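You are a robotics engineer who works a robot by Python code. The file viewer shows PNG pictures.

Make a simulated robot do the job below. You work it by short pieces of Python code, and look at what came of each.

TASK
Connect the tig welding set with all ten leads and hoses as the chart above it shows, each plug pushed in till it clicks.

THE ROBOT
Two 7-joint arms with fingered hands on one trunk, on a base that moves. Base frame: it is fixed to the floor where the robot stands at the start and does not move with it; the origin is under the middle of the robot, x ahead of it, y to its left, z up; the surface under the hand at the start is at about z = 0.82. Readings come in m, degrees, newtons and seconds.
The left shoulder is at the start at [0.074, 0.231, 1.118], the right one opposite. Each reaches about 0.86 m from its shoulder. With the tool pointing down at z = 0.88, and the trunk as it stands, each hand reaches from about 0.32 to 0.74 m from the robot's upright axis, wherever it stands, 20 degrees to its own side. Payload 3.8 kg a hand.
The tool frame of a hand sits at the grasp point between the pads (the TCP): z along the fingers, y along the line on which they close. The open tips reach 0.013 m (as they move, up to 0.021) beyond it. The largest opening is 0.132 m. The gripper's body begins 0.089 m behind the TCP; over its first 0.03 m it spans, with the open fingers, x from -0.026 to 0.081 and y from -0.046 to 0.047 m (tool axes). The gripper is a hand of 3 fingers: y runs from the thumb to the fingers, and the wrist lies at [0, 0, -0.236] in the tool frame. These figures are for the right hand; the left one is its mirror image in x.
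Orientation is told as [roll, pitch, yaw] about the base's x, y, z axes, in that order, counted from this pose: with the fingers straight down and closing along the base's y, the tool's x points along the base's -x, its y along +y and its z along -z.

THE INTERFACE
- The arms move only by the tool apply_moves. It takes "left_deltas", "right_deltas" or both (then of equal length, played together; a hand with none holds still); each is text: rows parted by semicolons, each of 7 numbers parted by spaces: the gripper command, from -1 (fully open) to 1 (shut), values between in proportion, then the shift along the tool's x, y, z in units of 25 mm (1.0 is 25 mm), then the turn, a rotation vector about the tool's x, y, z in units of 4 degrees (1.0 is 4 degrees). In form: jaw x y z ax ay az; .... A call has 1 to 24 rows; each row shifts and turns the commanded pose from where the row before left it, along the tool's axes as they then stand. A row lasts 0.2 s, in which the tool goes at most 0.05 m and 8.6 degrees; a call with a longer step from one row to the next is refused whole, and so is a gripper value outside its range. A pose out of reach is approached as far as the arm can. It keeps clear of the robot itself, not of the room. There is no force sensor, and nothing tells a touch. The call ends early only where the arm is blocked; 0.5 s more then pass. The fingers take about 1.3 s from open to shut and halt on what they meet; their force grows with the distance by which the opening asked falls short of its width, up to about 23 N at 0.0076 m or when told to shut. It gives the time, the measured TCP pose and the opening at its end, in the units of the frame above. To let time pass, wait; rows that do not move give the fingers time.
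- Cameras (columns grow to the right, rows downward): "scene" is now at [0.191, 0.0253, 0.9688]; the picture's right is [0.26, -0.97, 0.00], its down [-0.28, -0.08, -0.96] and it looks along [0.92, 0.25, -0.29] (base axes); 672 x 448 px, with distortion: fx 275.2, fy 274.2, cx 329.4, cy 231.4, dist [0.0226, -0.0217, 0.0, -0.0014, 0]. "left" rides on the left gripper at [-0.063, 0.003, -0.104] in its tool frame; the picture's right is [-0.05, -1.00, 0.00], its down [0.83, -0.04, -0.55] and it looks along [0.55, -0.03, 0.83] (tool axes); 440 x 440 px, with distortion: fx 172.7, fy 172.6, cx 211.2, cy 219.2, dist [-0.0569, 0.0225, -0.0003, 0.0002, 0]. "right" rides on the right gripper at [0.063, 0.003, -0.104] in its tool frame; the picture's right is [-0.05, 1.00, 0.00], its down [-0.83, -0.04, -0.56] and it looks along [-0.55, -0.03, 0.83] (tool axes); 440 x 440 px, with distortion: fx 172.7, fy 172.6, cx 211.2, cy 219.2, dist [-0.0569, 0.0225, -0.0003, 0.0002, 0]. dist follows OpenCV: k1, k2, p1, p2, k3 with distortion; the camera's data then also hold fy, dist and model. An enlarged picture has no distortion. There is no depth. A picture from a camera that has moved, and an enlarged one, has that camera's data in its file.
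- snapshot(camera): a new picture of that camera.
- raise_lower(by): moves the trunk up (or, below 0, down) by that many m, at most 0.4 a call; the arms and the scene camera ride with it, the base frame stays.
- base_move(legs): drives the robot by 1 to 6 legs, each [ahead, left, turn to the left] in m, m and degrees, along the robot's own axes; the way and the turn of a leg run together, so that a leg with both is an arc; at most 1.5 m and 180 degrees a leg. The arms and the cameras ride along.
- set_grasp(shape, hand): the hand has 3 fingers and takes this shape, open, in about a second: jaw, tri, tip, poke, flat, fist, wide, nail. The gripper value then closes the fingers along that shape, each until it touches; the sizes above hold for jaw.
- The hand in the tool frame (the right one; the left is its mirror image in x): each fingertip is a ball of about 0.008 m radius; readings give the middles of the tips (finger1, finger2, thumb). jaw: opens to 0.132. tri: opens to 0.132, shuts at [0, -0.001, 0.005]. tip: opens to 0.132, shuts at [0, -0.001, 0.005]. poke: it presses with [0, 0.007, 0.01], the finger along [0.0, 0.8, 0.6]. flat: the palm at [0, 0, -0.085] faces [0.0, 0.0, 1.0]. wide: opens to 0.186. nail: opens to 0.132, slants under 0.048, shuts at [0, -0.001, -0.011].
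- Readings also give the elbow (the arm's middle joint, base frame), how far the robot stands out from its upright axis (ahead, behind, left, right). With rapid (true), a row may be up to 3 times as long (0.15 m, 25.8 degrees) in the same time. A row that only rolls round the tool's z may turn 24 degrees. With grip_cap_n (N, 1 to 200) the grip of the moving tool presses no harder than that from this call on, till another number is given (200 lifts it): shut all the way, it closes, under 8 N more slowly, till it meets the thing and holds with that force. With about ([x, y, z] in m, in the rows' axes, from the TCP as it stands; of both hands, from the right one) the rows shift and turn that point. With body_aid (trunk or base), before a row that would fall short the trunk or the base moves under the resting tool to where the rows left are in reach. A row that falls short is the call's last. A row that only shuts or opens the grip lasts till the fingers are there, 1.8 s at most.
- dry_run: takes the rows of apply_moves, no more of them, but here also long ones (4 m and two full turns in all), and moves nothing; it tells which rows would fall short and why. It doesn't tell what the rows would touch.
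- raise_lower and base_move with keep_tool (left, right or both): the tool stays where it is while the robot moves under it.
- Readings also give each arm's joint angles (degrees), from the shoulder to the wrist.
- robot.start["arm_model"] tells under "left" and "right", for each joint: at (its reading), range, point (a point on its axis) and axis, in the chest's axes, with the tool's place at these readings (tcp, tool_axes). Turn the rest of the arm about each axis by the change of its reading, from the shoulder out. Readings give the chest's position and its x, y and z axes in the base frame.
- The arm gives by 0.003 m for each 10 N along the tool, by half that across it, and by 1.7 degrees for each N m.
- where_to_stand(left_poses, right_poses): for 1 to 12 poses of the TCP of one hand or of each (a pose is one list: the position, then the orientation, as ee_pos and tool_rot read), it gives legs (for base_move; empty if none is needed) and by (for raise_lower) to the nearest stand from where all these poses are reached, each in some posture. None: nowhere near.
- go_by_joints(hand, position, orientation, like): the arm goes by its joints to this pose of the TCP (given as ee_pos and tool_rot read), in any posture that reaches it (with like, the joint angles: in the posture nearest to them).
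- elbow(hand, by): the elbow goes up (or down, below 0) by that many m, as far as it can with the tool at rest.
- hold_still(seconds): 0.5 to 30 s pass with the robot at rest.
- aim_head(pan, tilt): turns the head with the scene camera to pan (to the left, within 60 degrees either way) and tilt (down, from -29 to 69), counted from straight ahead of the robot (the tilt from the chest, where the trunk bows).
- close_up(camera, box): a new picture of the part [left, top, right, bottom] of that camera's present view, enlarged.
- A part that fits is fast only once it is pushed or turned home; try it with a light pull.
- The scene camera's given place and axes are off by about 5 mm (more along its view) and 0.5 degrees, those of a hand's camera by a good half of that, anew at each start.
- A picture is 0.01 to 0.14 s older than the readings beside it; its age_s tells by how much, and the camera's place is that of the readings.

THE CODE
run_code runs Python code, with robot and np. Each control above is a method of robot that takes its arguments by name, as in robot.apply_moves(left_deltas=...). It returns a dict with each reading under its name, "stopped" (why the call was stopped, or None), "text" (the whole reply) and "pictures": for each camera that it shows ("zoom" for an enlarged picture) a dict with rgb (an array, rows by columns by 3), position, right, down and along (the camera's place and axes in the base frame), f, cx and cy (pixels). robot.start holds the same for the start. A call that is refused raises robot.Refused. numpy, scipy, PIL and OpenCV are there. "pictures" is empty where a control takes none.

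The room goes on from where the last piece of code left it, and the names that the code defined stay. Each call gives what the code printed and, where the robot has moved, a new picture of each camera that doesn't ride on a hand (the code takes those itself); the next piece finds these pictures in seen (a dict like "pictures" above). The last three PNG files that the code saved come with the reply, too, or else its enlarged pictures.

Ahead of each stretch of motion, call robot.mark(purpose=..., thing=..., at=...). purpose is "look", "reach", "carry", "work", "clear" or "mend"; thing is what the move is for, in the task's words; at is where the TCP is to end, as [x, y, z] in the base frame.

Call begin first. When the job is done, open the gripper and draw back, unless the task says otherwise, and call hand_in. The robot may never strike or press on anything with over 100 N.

Request:
begin()

```text
The code runs in /workdir/runs/start0.
time_s: 0.0
left_ee_pos: [0.2383, 0.1884, 1.2412]
left_tool_rot: [0.0, -0.1, 0.0]
left_opening: 0.1319
left_shape: jaw
left_fingertips: [[-0.0114, 0.0734, 0.0052], [0.012, 0.074, 0.0055], [0.0, -0.0748, 0.0049]]
left_joint angles: [168.3, 80.5, -75.5, 111.7, -28.1, 115.2, -5.6]
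left_elbow: [0.2008, 0.4451, 1.3256]
right_ee_pos: [0.3663, -0.0602, 0.9871]
right_tool_rot: [0.0, -0.1, 0.1]
right_opening: 0.1321
right_shape: jaw
right_fingertips: [[0.0128, 0.0745, 0.005], [-0.0118, 0.0746, 0.0055], [0.0007, -0.0747, 0.0048]]
right_joint angles: [110.4, 49.2, -52.3, 121.5, 105.0, -106.3, 9.6]
right_elbow: [0.385, -0.3443, 1.1322]
trunk travel left (down, up): [-0.393, 0.089]
robot x, y, heading: [-0.003, -0.0013, 0.1]
stands out: [0.45, 0.28, 0.512, 0.412]
chest position: [0.0371, 0.0005, 1.0939]
chest axes: [[0.9082, 0.0, -0.4184], [0.0, 1.0, 0.0], [0.4184, 0.0, 0.9082]]
head pan, tilt: [15.2, 16.9]
at 0 s; pictures: scene
```

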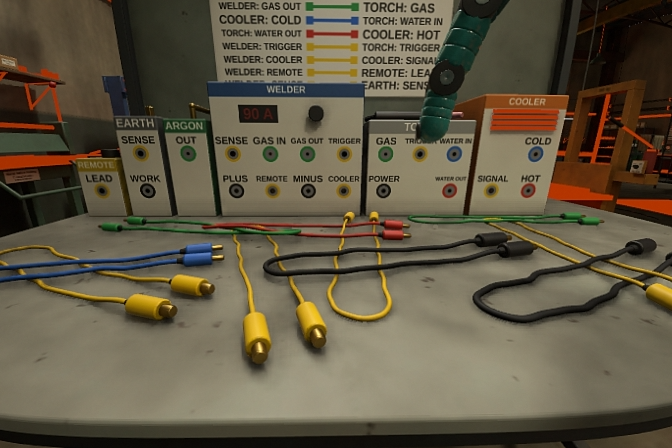

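```python
import json
from PIL import Image
print(robot.start.keys())
print(json.dumps(robot.start['arm_model'],default=str))
print({k:v for k,v in robot.start['pictures']['scene'].items() if k!='rgb'})
print([m for m in dir(robot) if not m.startswith('_')])
r=robot.close_up(camera='scene',box=[200,0,470,180])
print(r['text'])
print({k:(v if k!='rgb' else v.shape) for k,v in r['pictures']['zoom'].items()})
```

```text
dict_keys(['stopped', 'text', 'time_s', 'left_ee_pos', 'left_tool_rot', 'left_opening', 'left_shape', 'left_fingertips', 'left_joint angles', 'left_elbow', 'right_ee_pos', 'right_tool_rot', 'right_opening', 'right_shape', 'right_fingertips', 'right_joint angles', 'right_elbow', 'trunk travel left (down, up)', 'robot x, y, heading', 'stands out', 'chest position', 'chest axes', 'head pan, tilt', 'pictures', 'arm_model'])
{"left": {"at": [168.32, 80.47, -75.51, 111.69, -28.11, 115.16, -5.56], "range": [[-66.0, 170.0], [-23.0, 147.0], [-147.0, 147.0], [2.0, 144.0], [-164.0, 164.0], [-115.0, 115.0], [-172.0, 172.0]], "point": [[0.02, 0.1739, 0.0], [0.0241, 0.231, 0.0386], [0.0329, 0.3009, 0.1048], [0.0514, 0.444, 0.2808], [0.0437, 0.3707, 0.348], [0.0238, 0.1886, 0.4339], [0.0468, 0.1885, 0.3839]], "axis": [[0.0, -0.9553, -0.2955], [-0.9793, -0.0598, 0.1934], [-0.091, -0.7232, -0.6846], [0.9934, -0.1142, -0.0114], [0.0986, 0.9002, -0.4243], [0.9039, 0.0973, 0.4165], [-0.4186, 0.0016, 0.9081]], "slides": [false, false, false, false, false, false, false], "tcp": [0.1227, 0.1882, 0.2193], "tool_axes": [[-0.9081, -0.0004, -0.4187], [0.0003, 1.0, -0.0016], [0.4186, -0.0016, -0.9081]]}, "right": {"at": [110.39, 49.17, -52.25, 121.51, 104.95, -106.31, 9.59], "range": [[-66.0, 170.0], [-23.0, 147.0], [-147.0, 147.0], [2.0, 144.0], [-164.0, 164.0], [-115.0, 115.0], [-172.0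, 172.0]], "point": [[0.02, -0.1739, 0.0], [0.0391, -0.2348, 0.0263], [0.116, -0.2753, 0.0687], [0.3008, -0.3445, 0.1822], [0.2986, -0.2517, 0.2187], [0.2454, -0.0602, 0.2567], [0.2685, -0.0602, 0.2068]], "axis": [[0.0, -0.9553, 0.2955], [0.3483, -0.277, -0.8955], [0.7951, -0.4186, 0.4388], [-0.5793, -0.3104, 0.7537], [-0.2628, 0.9464, 0.1878], [0.8949, 0.1663, 0.4141], [0.4199, 0.0, -0.9076]], "slides": [false, false, false, false, false, false, false], "tcp": [0.3446, -0.0602, 0.0422], "tool_axes": [[-0.9076, 0.0004, -0.4199], [0.0003, 1.0, 0.0002], [0.4199, 0.0, -0.9076]]}}
{'position': array([0.191 , 0.0253, 0.9688]), 'right': array([ 0.2615, -0.9652,  0.    ]), 'down': array([-0.2809, -0.0761, -0.9567]), 'along': array([ 0.9234,  0.2501, -0.291 ]), 'f': 275.2, 'cx': 329.4, 'cy': 231.4, 'fy': 274.2, 'dist': array([ 0.0226, -0.0217,  0.    , -0.0014,  0.    ]), 'model': 'radial', 'age_s': 0.045}
['Refused', 'start']
2.48 times; it has an f, cx and cy of its own
{'position': array([0.191 , 0.0253, 0.9688]), 'right': array([ 0.2615, -0.9652,  0.    ]), 'down': array([-0.2809, -0.0761, -0.9567]), 'along': array([ 0.9234,  0.2501, -0.291 ]), 'f': 681.3, 'cx': 320.5, 'cy': 574.9, 'age_s': 0.045, 'rgb': (448, 672, 3)}
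at 0 s; pictures: 002_zoom.png
```

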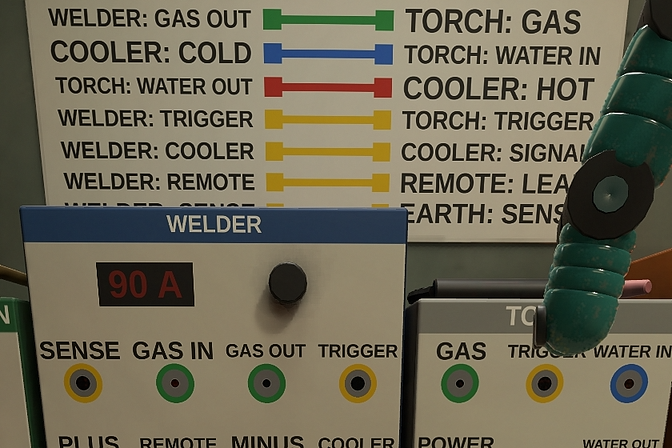

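```python
robot.mark(purpose="look",thing="chart",at=[0.3663,-0.0602,0.9871])
r=robot.aim_head(pan=8,tilt=-8)
print(r['text'])
print({k:(v if k!='rgb' else v.shape) for k,v in r['pictures']['scene'].items()})
```

```text
time_s: 1.2
left_ee_pos: [0.2383, 0.1884, 1.2412]
left_tool_rot: [0.0, -0.1, 0.0]
left_opening: 0.1319
left_shape: jaw
left_fingertips: [[-0.0114, 0.0734, 0.0052], [0.012, 0.074, 0.0055], [0.0, -0.0748, 0.0049]]
left_joint angles: [168.3, 80.5, -75.5, 111.7, -28.1, 115.2, -5.6]
left_elbow: [0.2008, 0.4451, 1.3256]
right_ee_pos: [0.3663, -0.0602, 0.9871]
right_tool_rot: [0.0, -0.1, 0.1]
right_opening: 0.1321
right_shape: jaw
right_fingertips: [[0.0128, 0.0745, 0.005], [-0.0118, 0.0746, 0.0055], [0.0007, -0.0747, 0.0048]]
right_joint angles: [110.4, 49.2, -52.3, 121.5, 105.0, -106.3, 9.6]
right_elbow: [0.385, -0.3443, 1.1322]
trunk travel left (down, up): [-0.393, 0.089]
robot x, y, heading: [-0.003, -0.0013, 0.1]
stands out: [0.45, 0.28, 0.512, 0.412]
chest position: [0.0372, 0.0005, 1.0938]
chest axes: [[0.9082, 0.0, -0.4184], [0.0, 1.0, 0.0], [0.4184, 0.0, 0.9082]]
head pan, tilt: [8.1, 0.0]
cut short: leg 1
Traceback (most recent call last):
  File "code2", line 5, in <module>
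    print({k:(v if k!='rgb' else v.shape) for k,v in r['pictures']['scene'].items()})
                                                     ~~~~~~~~~~~~~^^^^^^^^^
KeyError: 'scene'
at 1 s; pictures: scene
```

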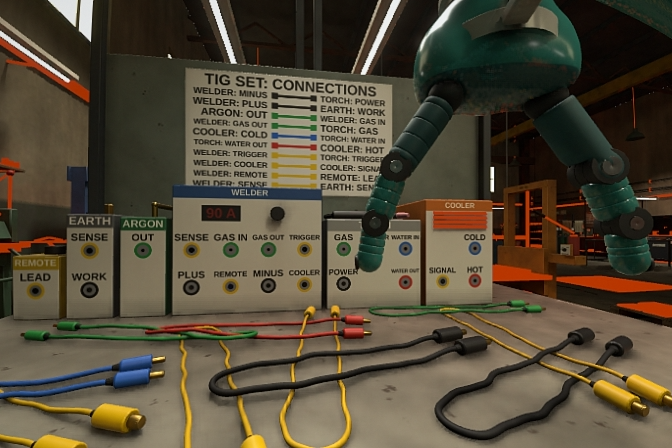

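```python
def show(p): print({k:(v if k!='rgb' else v.shape) for k,v in p.items()})
show(seen['scene'])
S1=seen['scene']
Z={}
for n,b in dict(chart=[180,62,400,208],l=[0,180,200,330],m=[160,180,360,330]).items():
    r=robot.close_up(camera='scene',box=b); Z[n]=r['pictures']['zoom']
```

```text
{'position': array([0.1902, 0.0132, 0.9972]), 'right': array([ 0.1409, -0.99  ,  0.    ]), 'down': array([ 3.e-04,  0.e+00, -1.e+00]), 'along': array([9.900e-01, 1.409e-01, 3.000e-04]), 'f': 275.2, 'cx': 329.4, 'cy': 231.4, 'fy': 274.2, 'dist': array([ 0.0226, -0.0217,  0.    , -0.0014,  0.    ]), 'model': 'radial', 'age_s': 0.049, 'rgb': (448, 672, 3)}
at 1 s; pictures: 005_zoom.png, 006_zoom.png, 007_zoom.png
```

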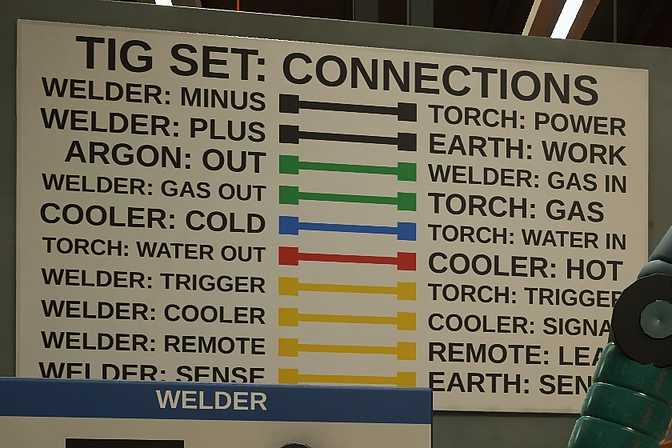

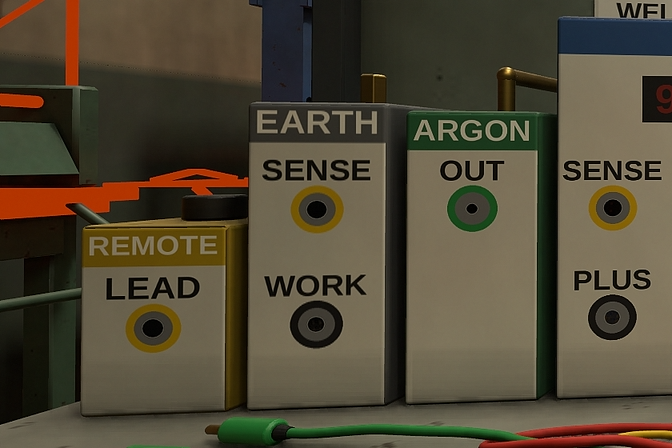

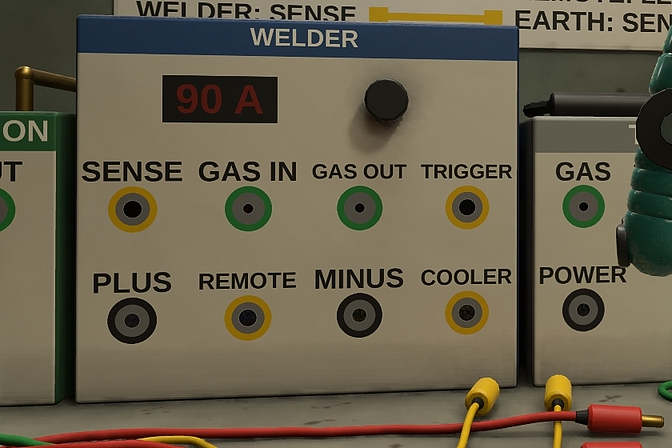

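```python
L0=robot.snapshot(camera='left')['pictures']['left']; R0=robot.snapshot(camera='right')['pictures']['right']
show(L0);show(R0)
def save(p,name,scale=2):
    a=p['rgb'] if isinstance(p,dict) else p
    im=Image.fromarray(a); im=im.resize((int(im.width*scale),int(im.height*scale)),Image.LANCZOS); im.save(name)
save(L0,'L0.png');save(R0,'R0.png')
```

```text
{'position': array([0.3013, 0.1926, 1.3448]), 'right': array([ 0.0521, -0.9986,  0.0023]), 'down': array([-0.8306, -0.0421,  0.5552]), 'along': array([-0.5544, -0.0308, -0.8317]), 'f': 172.7, 'cx': 211.2, 'cy': 219.2, 'fy': 172.6, 'dist': array([-0.0569,  0.0225, -0.0003,  0.0002,  0.    ]), 'model': 'radial', 'age_s': 0.027, 'rgb': (440, 440, 3)}
{'position': array([ 0.3026, -0.0572,  1.0915]), 'right': array([5.210e-02, 9.986e-01, 4.000e-04]), 'down': array([ 0.83  , -0.0435,  0.556 ]), 'along': array([ 0.5553, -0.0286, -0.8311]), 'f': 172.7, 'cx': 211.2, 'cy': 219.2, 'fy': 172.6, 'dist': array([-0.0569,  0.0225, -0.0003,  0.0002,  0.    ]), 'model': 'radial', 'age_s': 0.053, 'rgb': (440, 440, 3)}
at 1 s; pictures: L0.png, R0.png
```

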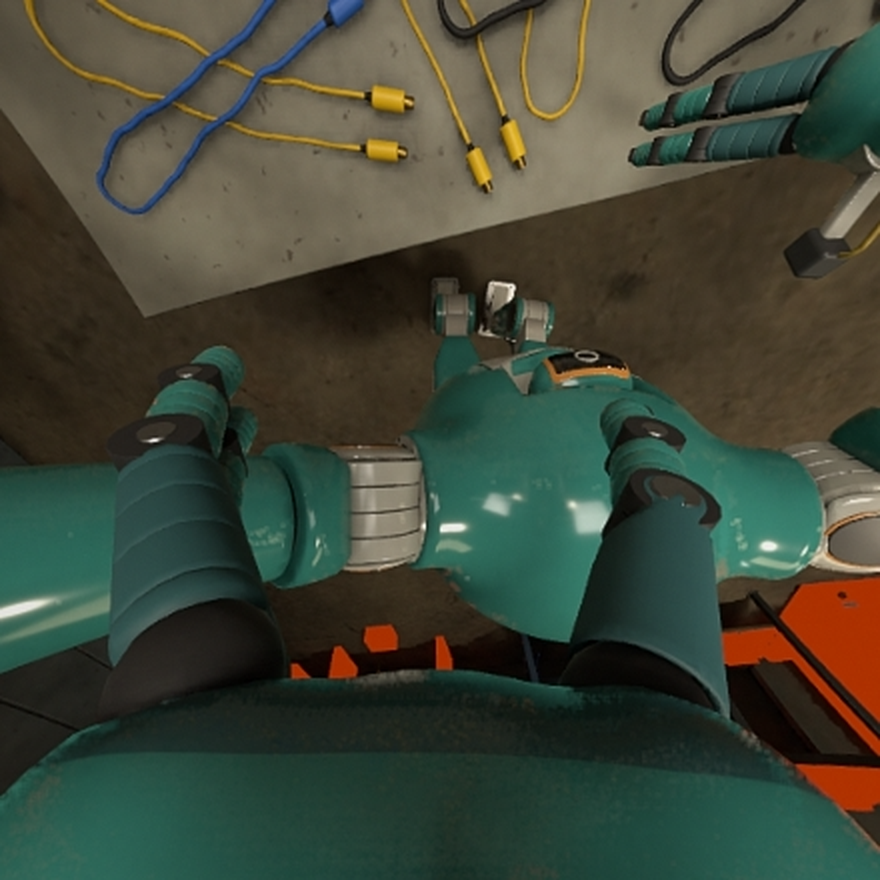

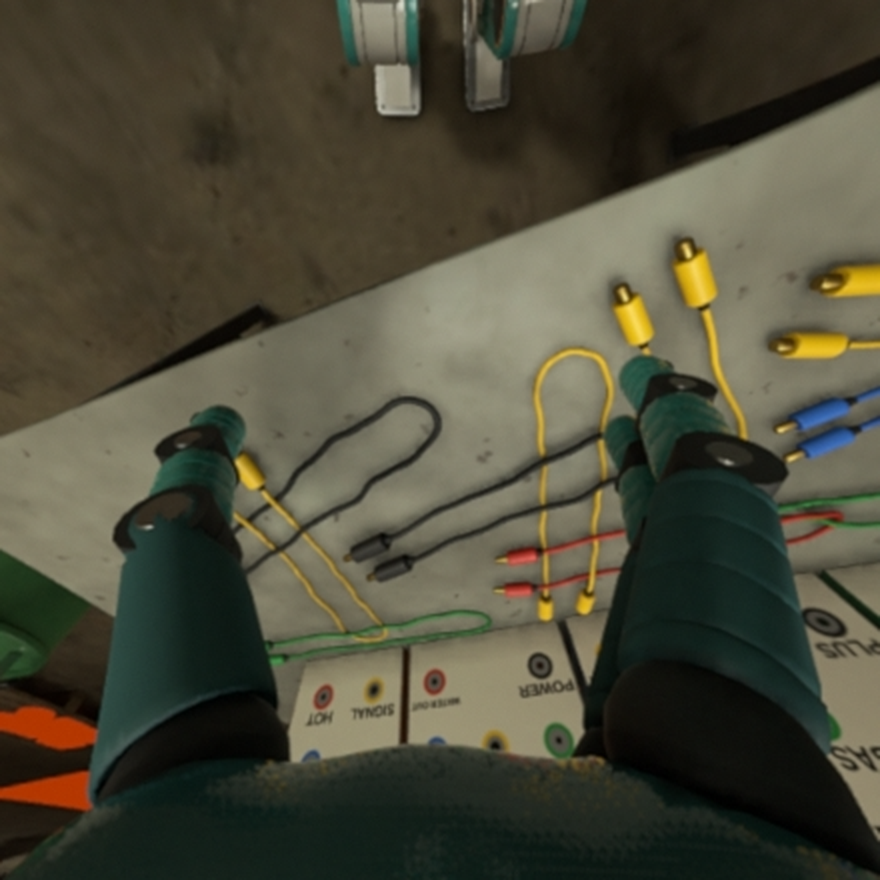

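```python
import cv2
from PIL import ImageDraw
def Kd(p):
    K=np.array([[p['f'],0,p['cx']],[0,p.get('fy',p['f']),p['cy']],[0,0,1.]])
    d=np.array(p['dist'],float) if 'dist' in p else np.zeros(5)
    return K,d
def Rc(p):
    R=np.stack([p['right'],p['down'],p['along']],1).astype(float)
    u,s,vt=np.linalg.svd(R); return u@vt
def ray(p,uv):
    K,d=Kd(p); uv=np.array(uv,float).reshape(-1,1,2)
    n=cv2.undistortPointsIter(uv,K,d,None,None,(cv2.TERM_CRITERIA_COUNT|cv2.TERM_CRITERIA_EPS,50,1e-9)).reshape(-1,2)
    v=np.c_[n,np.ones(len(n))]@Rc(p).T
    v/=np.linalg.norm(v,axis=1)[:,None]
    return v if len(v)>1 else v[0]
def proj(p,X):
    X=np.array(X,float); sh=X.shape[:-1]; X=X.reshape(-1,3)
    c=(X-p['position'])@Rc(p); K,d=Kd(p)
    z=np.maximum(c[:,2],1e-6); x=c[:,0]/z;y=c[:,1]/z; r2=x*x+y*y
    k=1+d[0]*r2+d[1]*r2**2+d[4]*r2**3
    xd=x*k+2*d[2]*x*y+d[3]*(r2+2*x*x); yd=y*k+d[2]*(r2+2*y*y)+2*d[3]*x*y
    uv=np.c_[K[0,0]*xd+K[0,2],K[1,1]*yd+K[1,2]]
    uv[(c[:,2]<=0.005)|(r2>(3.2 if d[0]>0 else 6))]=-1e4
    return uv.reshape(*sh,2)
def hitz(p,uv,z):
    v=np.atleast_2d(ray(p,uv)); t=(z-p['position'][2])/v[:,2]
    o=p['position']+v*t[:,None]
    return o if len(o)>1 else o[0]
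def tri(obs):
    A=np.zeros((3,3));b=np.zeros(3)
    for p,uv in obs:
        v=ray(p,uv);M=np.eye(3)-np.outer(v,v);A+=M;b+=M@p['position']
    X=np.linalg.solve(A,b)
    return X,[np.round(proj(p,X)-np.array(uv),1) for p,uv in obs]
def topdown(p,z=0.825,xr=(0.15,0.95),yr=(-0.6,0.8),res=0.001,grid=True,name=None):
    xs=np.arange(xr[1],xr[0],-res); ys=np.arange(yr[1],yr[0],-res)
    X,Y=np.meshgrid(xs,ys,indexing='ij')
    uv=proj(p,np.stack([X,Y,np.full_like(X,z)],-1)).astype(np.float32)
    im=cv2.remap(p['rgb'],uv[...,0],uv[...,1],cv2.INTER_CUBIC)
    I=Image.fromarray(im)
    if grid:
        D=ImageDraw.Draw(I,'RGBA')
        for x in np.arange(np.ceil(xr[0]*10)/10,xr[1],0.1):
            r=(xr[1]-x)/res; D.line([(0,r),(I.width,r)],fill=(255,255,255,70)); D.text((2,r),'%.1f'%x,fill=(255,255,0,255))
        for y in np.arange(np.ceil(yr[0]*10)/10,yr[1],0.1):
            c=(yr[1]-y)/res; D.line([(c,0),(c,I.height)],fill=(255,255,255,70)); D.text((c,2),'%.1f'%y,fill=(255,255,0,255))
    if name: I.save(name)
    return I
S0=robot.start['pictures']['scene']
topdown(S0,name='t0.png');topdown(L0,name='t1.png');topdown(R0,name='t2.png')
```

```text
at 1 s; pictures: t0.png, t1.png, t2.png
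```

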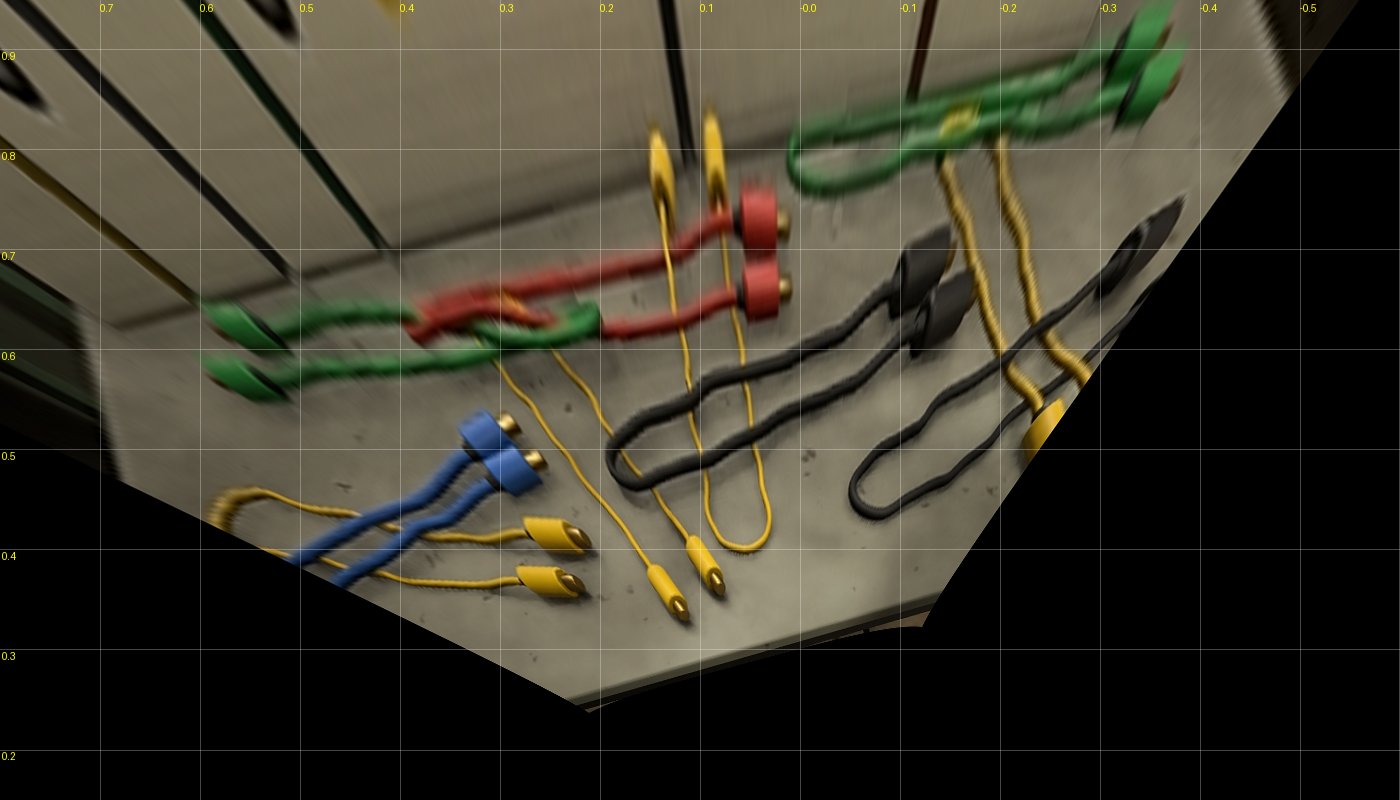

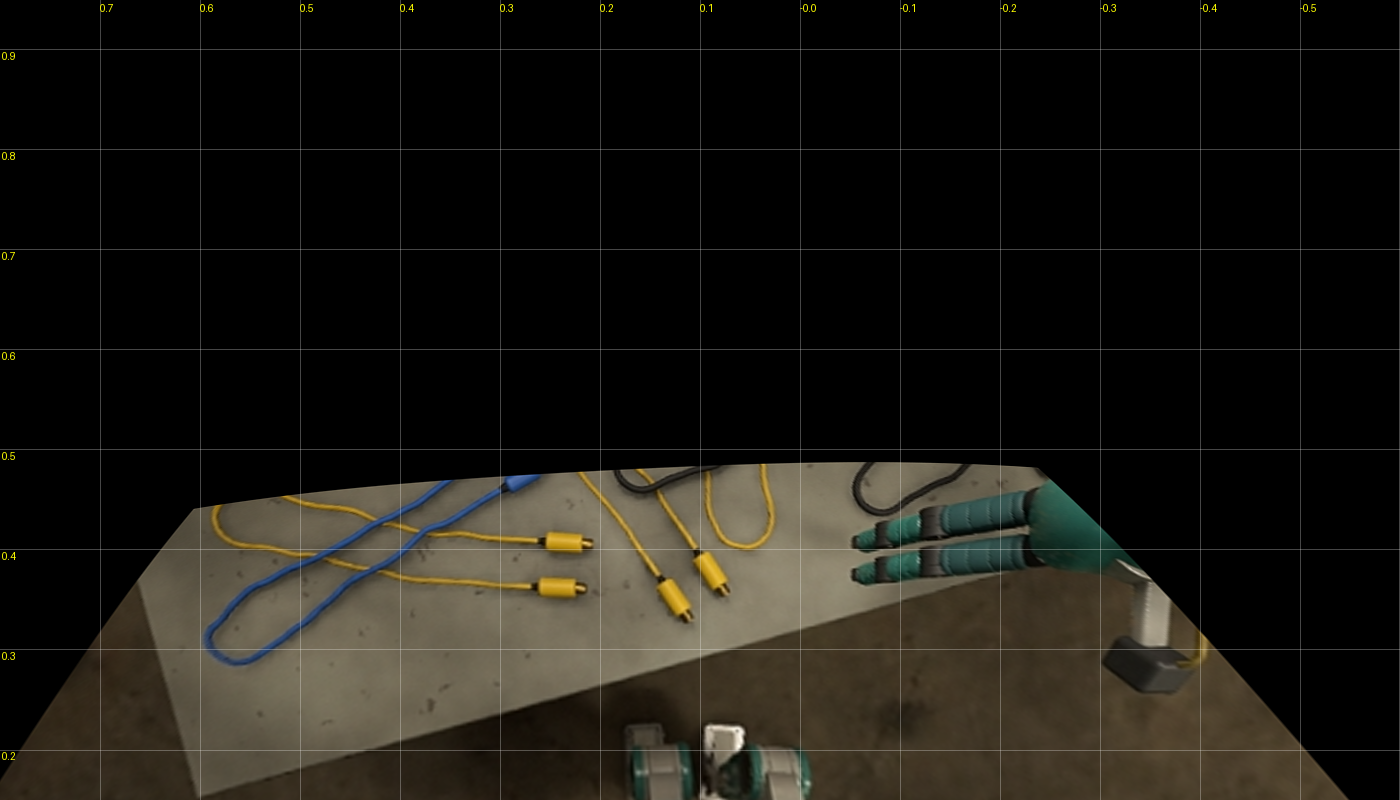

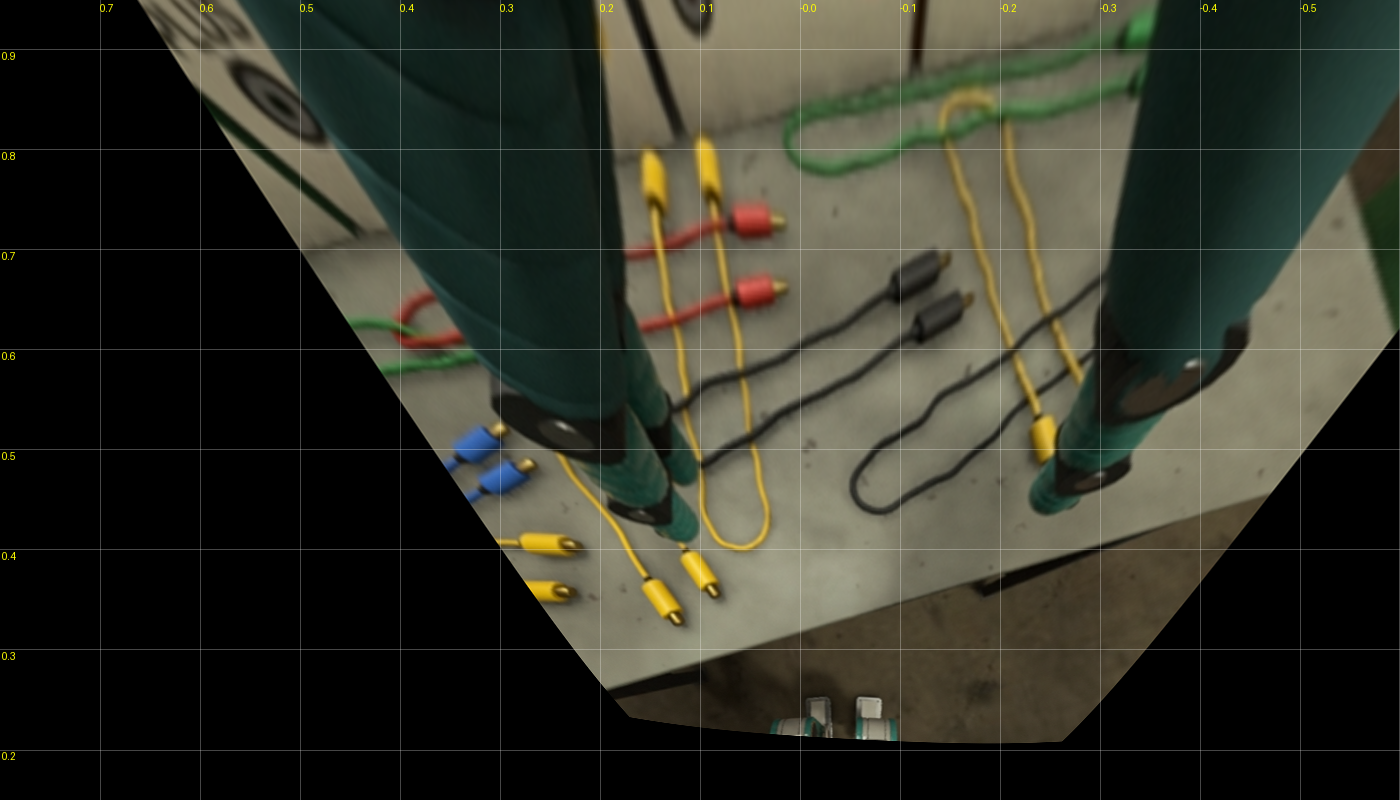

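```python
Z['r']=robot.close_up(camera='scene',box=[320,185,520,318])['pictures']['zoom']
Z['hand']=robot.close_up(camera='scene',box=[340,0,672,290])['pictures']['zoom']
Z['R1']=robot.close_up(camera='right',box=[140,270,300,400])['pictures']['zoom']
```

```text
at 1 s; pictures: 010_zoom.png, 011_zoom.png, 012_zoom.png
```

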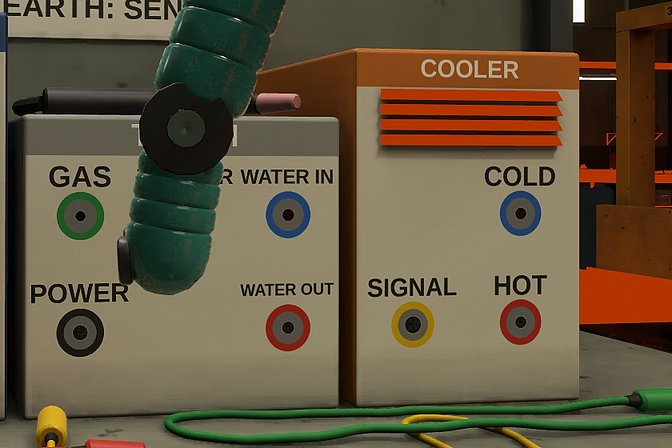

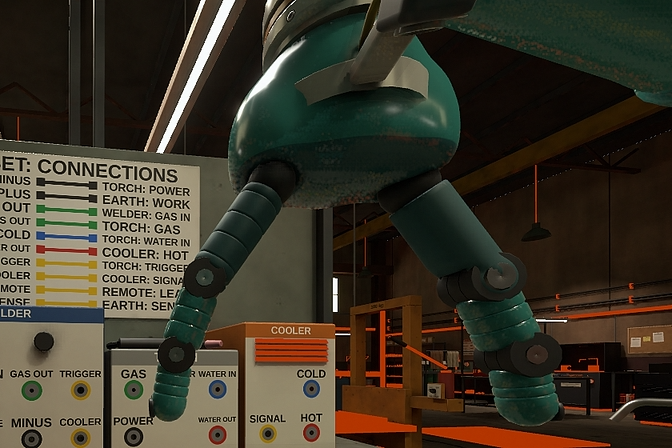

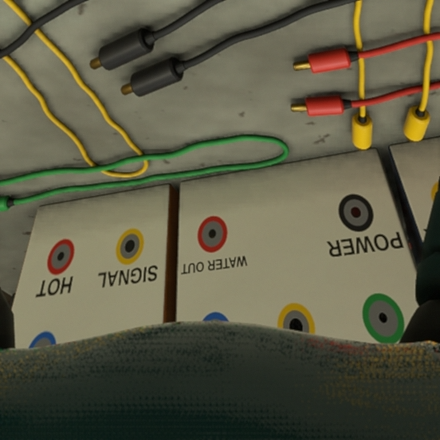

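```python
Z['R2']=robot.close_up(camera='right',box=[300,105,440,245])['pictures']['zoom']
Z['L2']=robot.close_up(camera='left',box=[160,0,280,110])['pictures']['zoom']
Z['p3']=robot.close_up(camera='scene',box=[420,285,672,448])['pictures']['zoom']
```

```text
at 1 s; pictures: 013_zoom.png, 014_zoom.png, 015_zoom.png
```

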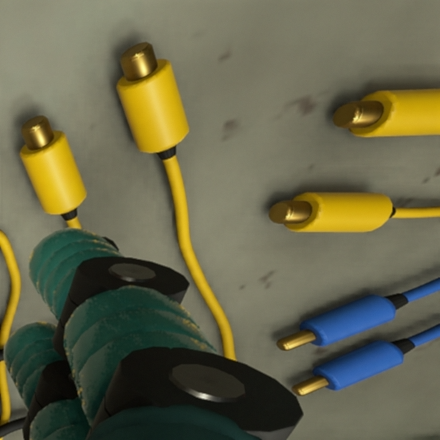

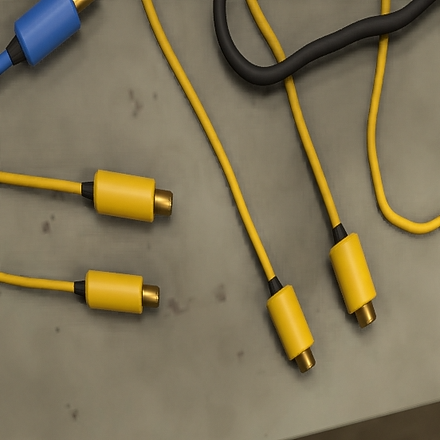

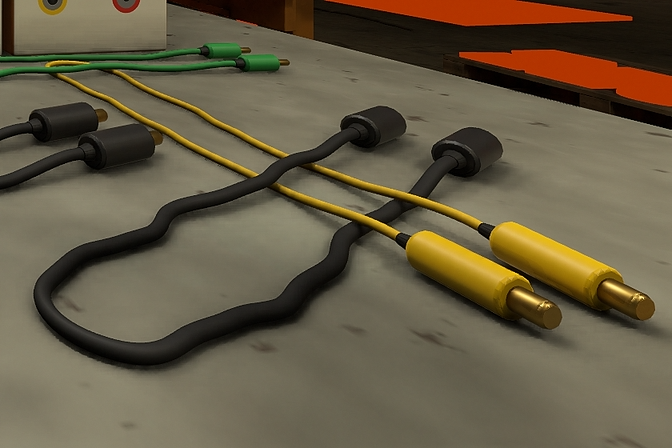

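```python
np.set_printoptions(precision=4,suppress=True,linewidth=160)
obs={'POWER':[(Z['r'],(80,332)),(Z['R1'],(356,212.5))],
'GAS':[(Z['r'],(80,215.5)),(Z['R1'],(383,317.5))],
'WOUT':[(Z['r'],(288,328)),(Z['R1'],(212,233.5))],
'SIGNAL':[(Z['r'],(412.5,325)),(Z['R1'],(129.5,245.5))],
'HOT':[(Z['r'],(520.5,322.5)),(Z['R1'],(60.5,256.5))]}
for k,o in obs.items(): print(k,*tri(o))
# plug Y_b first: tip, body front, body rear
for n,o in dict(tip=[(Z['R2'],(137,52)),(Z['L2'],(308,368))],rear=[(Z['R2'],(166,150)),(Z['L2'],(279,291))],
  tip2=[(Z['R2'],(345,115)),(Z['L2'],(158,296))]).items(): print(n,*tri(o))
for z in (0.82,0.83):
    print(z,hitz(Z['L2'],[(85,290),(141,294),(159,296),(113,271),(113,312),(150,285),(150,306),(75,288)],z))
```

```text
POWER [0.8249 0.0736 0.8792] [array([-4.7, -3.9]), array([-4. , -2.8])]
GAS [0.8258 0.0736 0.9595] [array([-4.6, -4.2]), array([-4.8, -4.2])]
WOUT [ 0.8799 -0.0727  0.8749] [array([-4.3, -2.6]), array([-2.8, -2. ])]
SIGNAL [ 0.9138 -0.1677  0.8728] [array([-3.8, -1.7]), array([-2.2, -1.4])]
HOT [ 0.9475 -0.2554  0.8707] [array([-3.9, -1.4]), array([-2.1, -1.1])]
tip [0.3275 0.1125 0.8395] [array([-0.9,  2.6]), array([-0.3,  1.7])]
rear [0.3658 0.1375 0.8435] [array([-0. ,  0.1]), array([-0. ,  0.1])]
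tip2 [0.3579 0.2135 0.8396] [array([-2.7,  5. ]), array([-0.4,  4.1])]
0.82 [[0.3627 0.2619 0.82  ]
 [0.3626 0.2253 0.82  ]
 [0.3623 0.2134 0.82  ]
 [0.3731 0.2435 0.82  ]
 [0.3525 0.2438 0.82  ]
 [0.3674 0.2194 0.82  ]
 [0.3569 0.2192 0.82  ]
 [0.3634 0.2684 0.82  ]]
0.83 [[0.3616 0.2606 0.83  ]
 [0.3615 0.2246 0.83  ]
 [0.3611 0.213  0.83  ]
 [0.3717 0.2425 0.83  ]
 [0.3515 0.2428 0.83  ]
 [0.3662 0.2189 0.83  ]
 [0.3558 0.2187 0.83  ]
 [0.3622 0.267  0.83  ]]
at 1 s; pictures: none, as the robot has not moved
```

```python
from scipy.spatial.transform import Rotation as Rot, Slerp
from scipy.optimize import least_squares
R0T=np.diag([-1.,1,-1])
def rpy2R(r): return Rot.from_euler('xyz',r,degrees=True).as_matrix()@R0T
def R2rpy(R): return Rot.from_matrix(R@R0T.T).as_euler('xyz',degrees=True)
AM=robot.start['arm_model']
def fk_chest(h,q,allp=False):
    m=AM[h]; R=np.eye(3); t=np.zeros(3); pts=[]
    for i in range(7):
        p=np.array(m['point'][i]); a=np.array(m['axis'][i]); a=a/np.linalg.norm(a)
        pts.append(R@p+t)
        Ri=Rot.from_rotvec(a*np.radians(q[i]-m['at'][i])).as_matrix()
        t=R@(p-Ri@p)+t; R=R@Ri
    P=R@np.array(m['tcp'])+t; Rt=R@np.array(m['tool_axes']).T
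    return (P,Rt,np.array(pts)) if allp else (P,Rt)
st=robot.start
def chest(st): return np.array(st['chest position']),np.array(st['chest axes']).T
def fk(h,q,ch):
    P,R=fk_chest(h,q); return ch[0]+ch[1]@P, ch[1]@R
for h in('left','right'):
    P,R=fk(h,st[h+'_joint angles'],chest(st)); print(P,R2rpy(R))
P,R=fk('left',st['right_joint angles'],chest(st)); print('left w/ right joints',P,R2rpy(R))
for h in ('left','right'):
    P,R,pts=fk_chest(h,[0]*7,True); print(h,P,R,pts)
TH=np.radians(15.3); U=np.array([np.cos(TH),np.sin(TH),0]); V=np.array([-np.sin(TH),np.cos(TH),0]); ZZ=np.array([0,0,1.])
def toolR(h,d,tilt):
    # d: horizontal pin direction; hand leans to the plug's tail, camera on the tail side
    d=np.array(d,float); d/=np.linalg.norm(d); t=np.radians(tilt)
    z=np.sin(t)*d-np.cos(t)*ZZ; fw=np.cos(t)*d+np.sin(t)*ZZ
    x=-fw if h=='right' else fw
    return np.stack([x,np.cross(z,x),z],1)
def pose(P,R): return [float(x) for x in list(P)+list(R2rpy(R))]
for v in (-0.48,-0.3,-0.15,0.0,0.15):
    for tilt in (15,25):
        P=0.79*U+v*V+0.88*ZZ
        r=robot.where_to_stand(right_poses=[pose(P,toolR('right',U,tilt))]); print(v,tilt,r['text'])
```

```text
[0.2403 0.189  1.2417] [-0.0686  0.0064 -0.0086]
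[ 0.3676 -0.0599  0.9879] [-0.0402 -0.0373 -0.0563]
left w/ right joints [0.3677 0.061  0.988 ] [  -0.041     0.0408 -179.94  ]
left [ 0.0199  0.2429 -0.8562] [[-0.      1.     -0.    ]
 [ 1.      0.     -0.    ]
 [-0.0001 -0.     -0.9999]] [[ 0.02    0.1739  0.    ]
 [ 0.02    0.2429 -0.    ]
 [ 0.02    0.2429 -0.0967]
 [ 0.0496  0.2429 -0.3224]
 [ 0.02    0.2429 -0.4176]
 [ 0.0199  0.2429 -0.6199]
 [ 0.0199  0.2429 -0.675 ]]
right [ 0.02   -0.2427 -0.8563] [[ 0.      1.      0.0001]
 [ 1.      0.      0.0001]
 [ 0.0001  0.0001 -1.    ]] [[ 0.02   -0.1739  0.    ]
 [ 0.02   -0.2429  0.    ]
 [ 0.02   -0.2429 -0.0967]
 [ 0.0496 -0.2429 -0.3224]
 [ 0.02   -0.2428 -0.4177]
 [ 0.02   -0.2428 -0.62  ]
 [ 0.02   -0.2428 -0.675 ]]
-0.48 15 legs: [[0.225, 0.0, 0.0], [0.0, 0.0, 15.0]]
by: 0.0
-0.48 25 legs: [[0.225, 0.0, 0.0]]
by: 0.0
-0.3 15 legs: [[0.225, 0.0, 0.0]]
by: 0.0
-0.3 25 legs: [[0.225, 0.0, 0.0]]
by: 0.0
-0.15 15 legs: [[0.15, 0.075, 0.0], [0.0, 0.0, 15.0]]
by: 0.0
-0.15 25 legs: [[0.15, 0.15, 0.0]]
by: 0.0
0.0 15 legs: [[0.15, 0.15, 0.0], [0.0, 0.0, 15.0]]
by: 0.0
0.0 25 legs: [[0.15, 0.225, 0.0]]
by: 0.0
0.15 15 legs: [[0.15, 0.225, 0.0], [0.0, 0.0, 15.0]]
by: 0.0
0.15 25 legs: [[0.15, 0.225, 0.0], [0.0, 0.0, 15.0]]
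by: 0.0
at 1 s; pictures: scene
```

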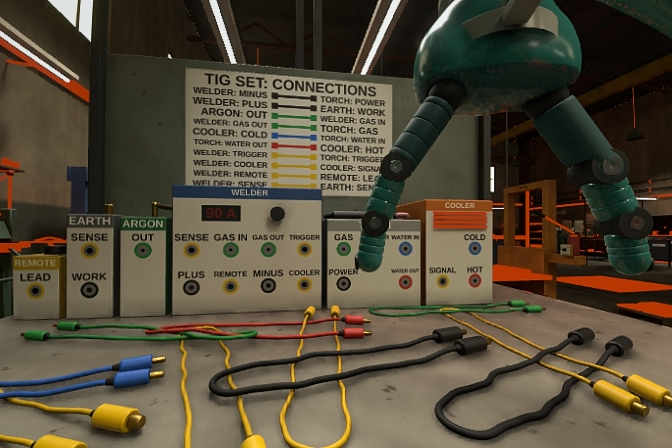

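```python
for u in (0.82,0.86,0.9,0.94,1.0):
    P=u*U-0.24*V+0.88*ZZ
    r=robot.where_to_stand(right_poses=[pose(P,toolR('right',U,15))]); print(u,r['text'].replace('\n',' '))
r=robot.where_to_stand(right_poses=[pose(0.79*U+v*V+0.88*ZZ,toolR('right',U,15)) for v in (-0.5,-0.06)],left_poses=[pose(0.79*U+v*V+0.88*ZZ,toolR('left',U,15)) for v in (0.46,0.02)]);print(r['text'])
# table edge from the left and right cameras
for p,uv in ((L0,[(73,158.5),(150,136),(250,112),(320,97)]),(R0,[(0,218.5),(100,181),(220,130),(330,87),(439,41.5)])):
    X=hitz(p,uv,0.82); print(X@U,X@V,np.degrees(np.arctan(-np.polyfit(X[:,1],X[:,0],1)[0])))
```

```text
0.82 legs: [[0.225, 0.0, 0.0], [0.0, 0.0, 15.0]] by: 0.0
0.86 legs: [[0.225, 0.0, 0.0], [0.0, 0.0, 15.0]] by: 0.0
0.9 legs: [[0.225, 0.0, 0.0], [0.0, 0.0, 30.0]] by: 0.0
0.94 legs: [[0.225, -0.075, 0.0], [0.0, 0.0, 60.0]] by: 0.0
1.0 legs: [[0.225, -0.075, 0.0], [0.0, 0.0, 60.0]] by: 0.0
legs: [[0.225, 0.0, 0.0], [0.0, 0.0, 15.0]]
by: 0.0
[0.305  0.3095 0.3074 0.3044] [ 0.5419  0.2875  0.0084 -0.1698] 15.232141562209295
[0.3184 0.3173 0.3084 0.3036 0.3031] [-0.5829 -0.3451 -0.1322  0.0164  0.1231] 16.726126611782018
at 1 s; pictures: scene
```

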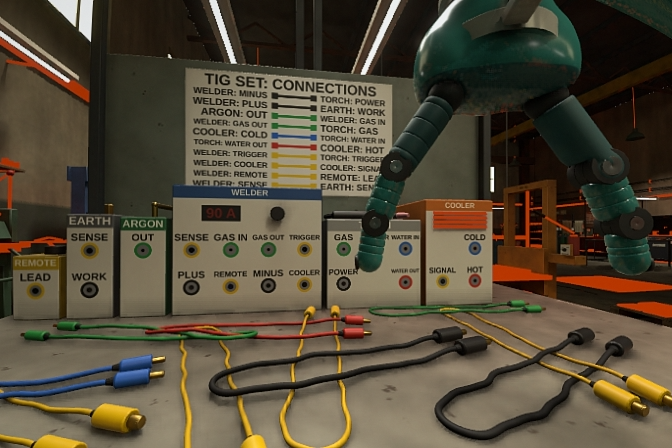

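```python
def hitu(p,uv,u):
    v=ray(p,uv); t=(u-p['position']@U)/(v@U); return p['position']+t*v
def uvz(X): X=np.array(X); return np.stack([X@U,X@V,X@ZZ],-1)
def W(u,v,z): return u*U+v*V+z*ZZ
sockpx={'LEAD':('l',153,328),'ESENSE':('l',317,209),'WORK':('l',316,324),'ARGON':('l',472,208.5),'WSENSE':('m',132.5,209),'PLUS':('m',132,320.5),
'GASIN':('m',248,208.5),'REMOTE':('m',248,318),'GASOUT':('m',359.5,208),'MINUS':('m',359.5,315),'WTRIG':('m',467,207),'WCOOL':('m',466.5,312.5),
'GAS':('r',80,215.5),'POWER':('r',80,332),'WIN':('r',288,214.5),'WOUT':('r',288,328),'SIGNAL':('r',412.5,325),'COLD':('r',520.5,213),'HOT':('r',520.5,322.5)}
for k,(z,a,b) in sockpx.items(): print(k,uvz(hitu(Z[z],(a,b),0.815)))
print('knob',uvz(hitu(Z['m'],(387,101),0.795)),'top',uvz(hitu(Z['m'],(300,21),0.815)),'bottom',uvz(hitu(Z['m'],(300,392),0.815)),uvz(hitu(Z['l'],(150,413),0.815)),uvz(hitu(Z['r'],(460,403),0.815)))
LIM={h:np.array(AM[h]['range']) for h in AM}
def ik(h,P,R,ch,q0,wmid=0.002,wq=0.0):
    lo,hi=LIM[h][:,0],LIM[h][:,1]; mid=(lo+hi)/2; rg=(hi-lo)/2
    def f(q):
        p,r=fk(h,q,ch)
        return np.r_[(p-P)*100,Rot.from_matrix(r@R.T).as_rotvec()*20,wmid*10*((q-mid)/rg)**3,wq*(q-q0)]
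    s=least_squares(f,np.clip(q0,lo+.01,hi-.01),bounds=(lo,hi))
    p,r=fk(h,s.x,ch)
    return s.x,np.linalg.norm(p-P),np.degrees(Rot.from_matrix(r@R.T).magnitude())
def chest_at(u,v,hd=15.3,dz=0):
    Rb=Rot.from_euler('z',hd,degrees=True).as_matrix(); c0=np.array([0.040,0.0018,1.0939+dz])
    return W(u,v,0)+Rb@c0, Rb@chest(st)[1]
qn=np.array(st['right_joint angles'])
def ddir(a): a=np.radians(a); return np.cos(a)*U+np.sin(a)*V
for bu in (0.16,0.2):
  ch=chest_at(bu,0)
  for v in (-0.5,-0.3,-0.06,0.1):
    for z in (0.88,0.96):
        q,e,er=ik('right',W(0.795,v,z),toolR('right',U,15),ch,qn); print(bu,v,z,q.round(0),round(e,4),round(er,1))
```

```text
LEAD [0.815  0.4833 0.8763]
ESENSE [0.815  0.3803 0.9577]
WORK [0.815  0.3809 0.8764]
ARGON [0.815  0.2784 0.9572]
WSENSE [0.815  0.1819 0.9571]
PLUS [0.815  0.1823 0.8762]
GASIN [0.815  0.1011 0.9568]
REMOTE [0.815  0.1011 0.8759]
GASOUT [0.815  0.0204 0.9565]
MINUS [0.815  0.0204 0.8762]
WTRIG [ 0.815  -0.0601  0.9566]
WCOOL [ 0.815  -0.0597  0.8761]
GAS [ 0.815  -0.15    0.9567]
POWER [ 0.815  -0.15    0.8765]
WIN [ 0.815  -0.2996  0.9562]
WOUT [ 0.815  -0.2996  0.8758]
SIGNAL [ 0.815  -0.3934  0.8757]
COLD [ 0.815  -0.4776  0.9559]
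HOT [ 0.815  -0.4776  0.8757]
knob [ 0.795  -0.0011  1.0357] top [0.815  0.0638 1.096 ] bottom [0.815  0.0638 0.82  ] [0.815  0.4851 0.8176] [ 0.815  -0.4301  0.8182]
0.16 -0.5 0.88 [ 91.  81. -65.  64.  93. -74. -85.] 0.0 0.0
0.16 -0.5 0.96 [104.  83. -71.  62.  96. -81. -86.] 0.0 0.0
0.16 -0.3 0.88 [103.  73. -75.  87.  87. -74. -51.] 0.0 0.0
0.16 -0.3 0.96 [113.  74. -78.  84.  93. -81. -54.] 0.0 0.0
0.16 -0.06 0.88 [115.  43. -82.  79.  84. -77. -28.] 0.0 0.0
0.16 -0.06 0.96 [123.  45. -82.  77.  91. -83. -31.] 0.0 0.0
0.16 0.1 0.88 [120.  14. -80.  48.  83. -80. -29.] 0.0 0.0
0.16 0.1 0.96 [127.  15. -79.  45.  89. -86. -33.] 0.0 0.0
0.2 -0.5 0.88 [ 86.  89. -62.  77.  95. -71. -80.] 0.0 0.0
0.2 -0.5 0.96 [100.  91. -69.  75.  98. -80. -82.] 0.0 0.0
0.2 -0.3 0.88 [102.  79. -75.  98.  86. -73. -46.] 0.0 0.0
0.2 -0.3 0.96 [112.  80. -77.  96.  93. -81. -48.] 0.0 0.0
0.2 -0.06 0.88 [116.  47. -84.  90.  84. -77. -20.] 0.0 0.0
0.2 -0.06 0.96 [124.  49. -83.  88.  91. -82. -23.] 0.0 0.0
0.2 0.1 0.88 [121.  20. -83.  64.  84. -80. -19.] 0.0 0.0
0.2 0.1 0.96 [128.  21. -82.  62.  91. -85. -22.] 0.0 0.0
at 1 s; pictures: none, as the robot has not moved
```

```python
Z['c1']=robot.close_up(camera='scene',box=[135,305,275,365])['pictures']['zoom']
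Z['c2']=robot.close_up(camera='scene',box=[195,300,385,427])['pictures']['zoom']
Z['c3']=robot.close_up(camera='right',box=[340,220,440,290])['pictures']['zoom']
```

```text
at 1 s; pictures: 034_zoom.png, 035_zoom.png, 036_zoom.png
```

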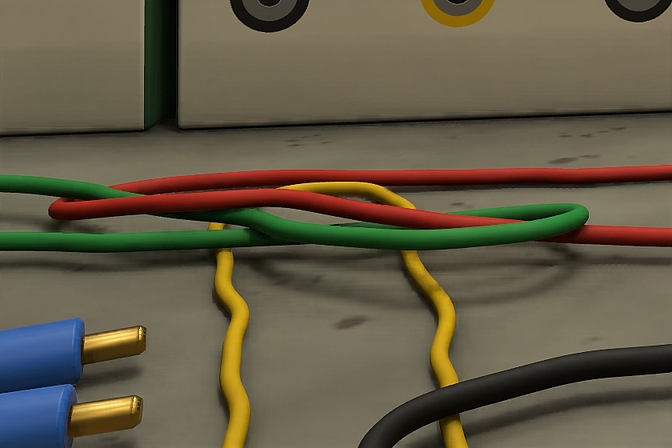

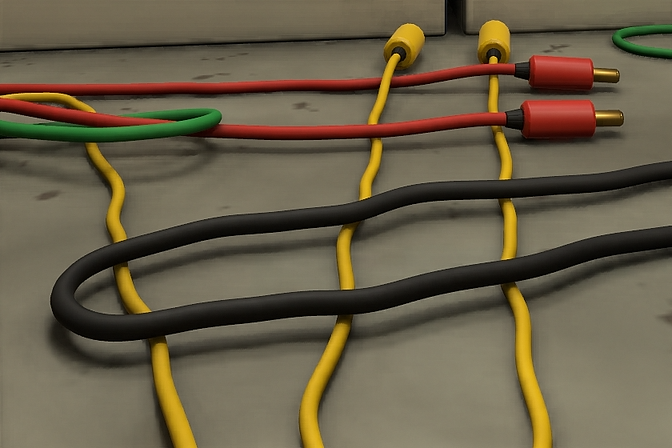

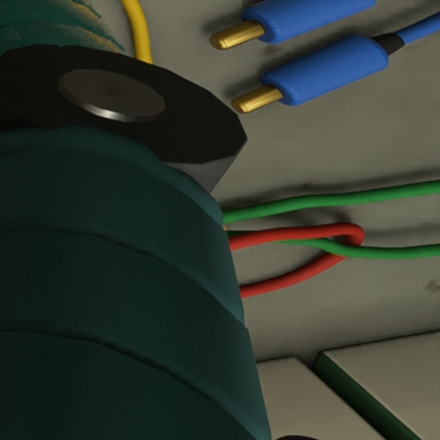

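```python
def topuv(p,z=0.828,ur=(0.28,0.86),vr=(-0.68,0.64),res=0.001,name=None,step=0.1):
    us=np.arange(ur[1],ur[0],-res); vs=np.arange(vr[1],vr[0],-res)
    A,B=np.meshgrid(us,vs,indexing='ij')
    X=A[...,None]*U+B[...,None]*V+z*ZZ
    uv=proj(p,X).astype(np.float32)
    I=Image.fromarray(cv2.remap(p['rgb'],uv[...,0],uv[...,1],cv2.INTER_CUBIC))
    D=ImageDraw.Draw(I,'RGBA')
    for x in np.arange(np.ceil(ur[0]/step)*step,ur[1],step):
        r=(ur[1]-x)/res; D.line([(0,r),(I.width,r)],fill=(255,255,255,70)); D.text((2,r),'%.2f'%x,fill=(255,255,0,255))
    for y in np.arange(np.ceil(vr[0]/step)*step,vr[1],step):
        c=(vr[1]-y)/res; D.line([(c,0),(c,I.height)],fill=(255,255,255,70)); D.text((c,2),'%.2f'%y,fill=(255,255,0,255))
    if name: I.save(name)
    return I
a=topuv(S1);b=topuv(R0);c=topuv(L0)
I=Image.new('RGB',(a.width,a.height*2));I.paste(a,(0,0));I.paste(b,(0,a.height));I.save('m.png');c.save('m2.png')
```

```text
at 1 s; pictures: m.png, m2.png
```

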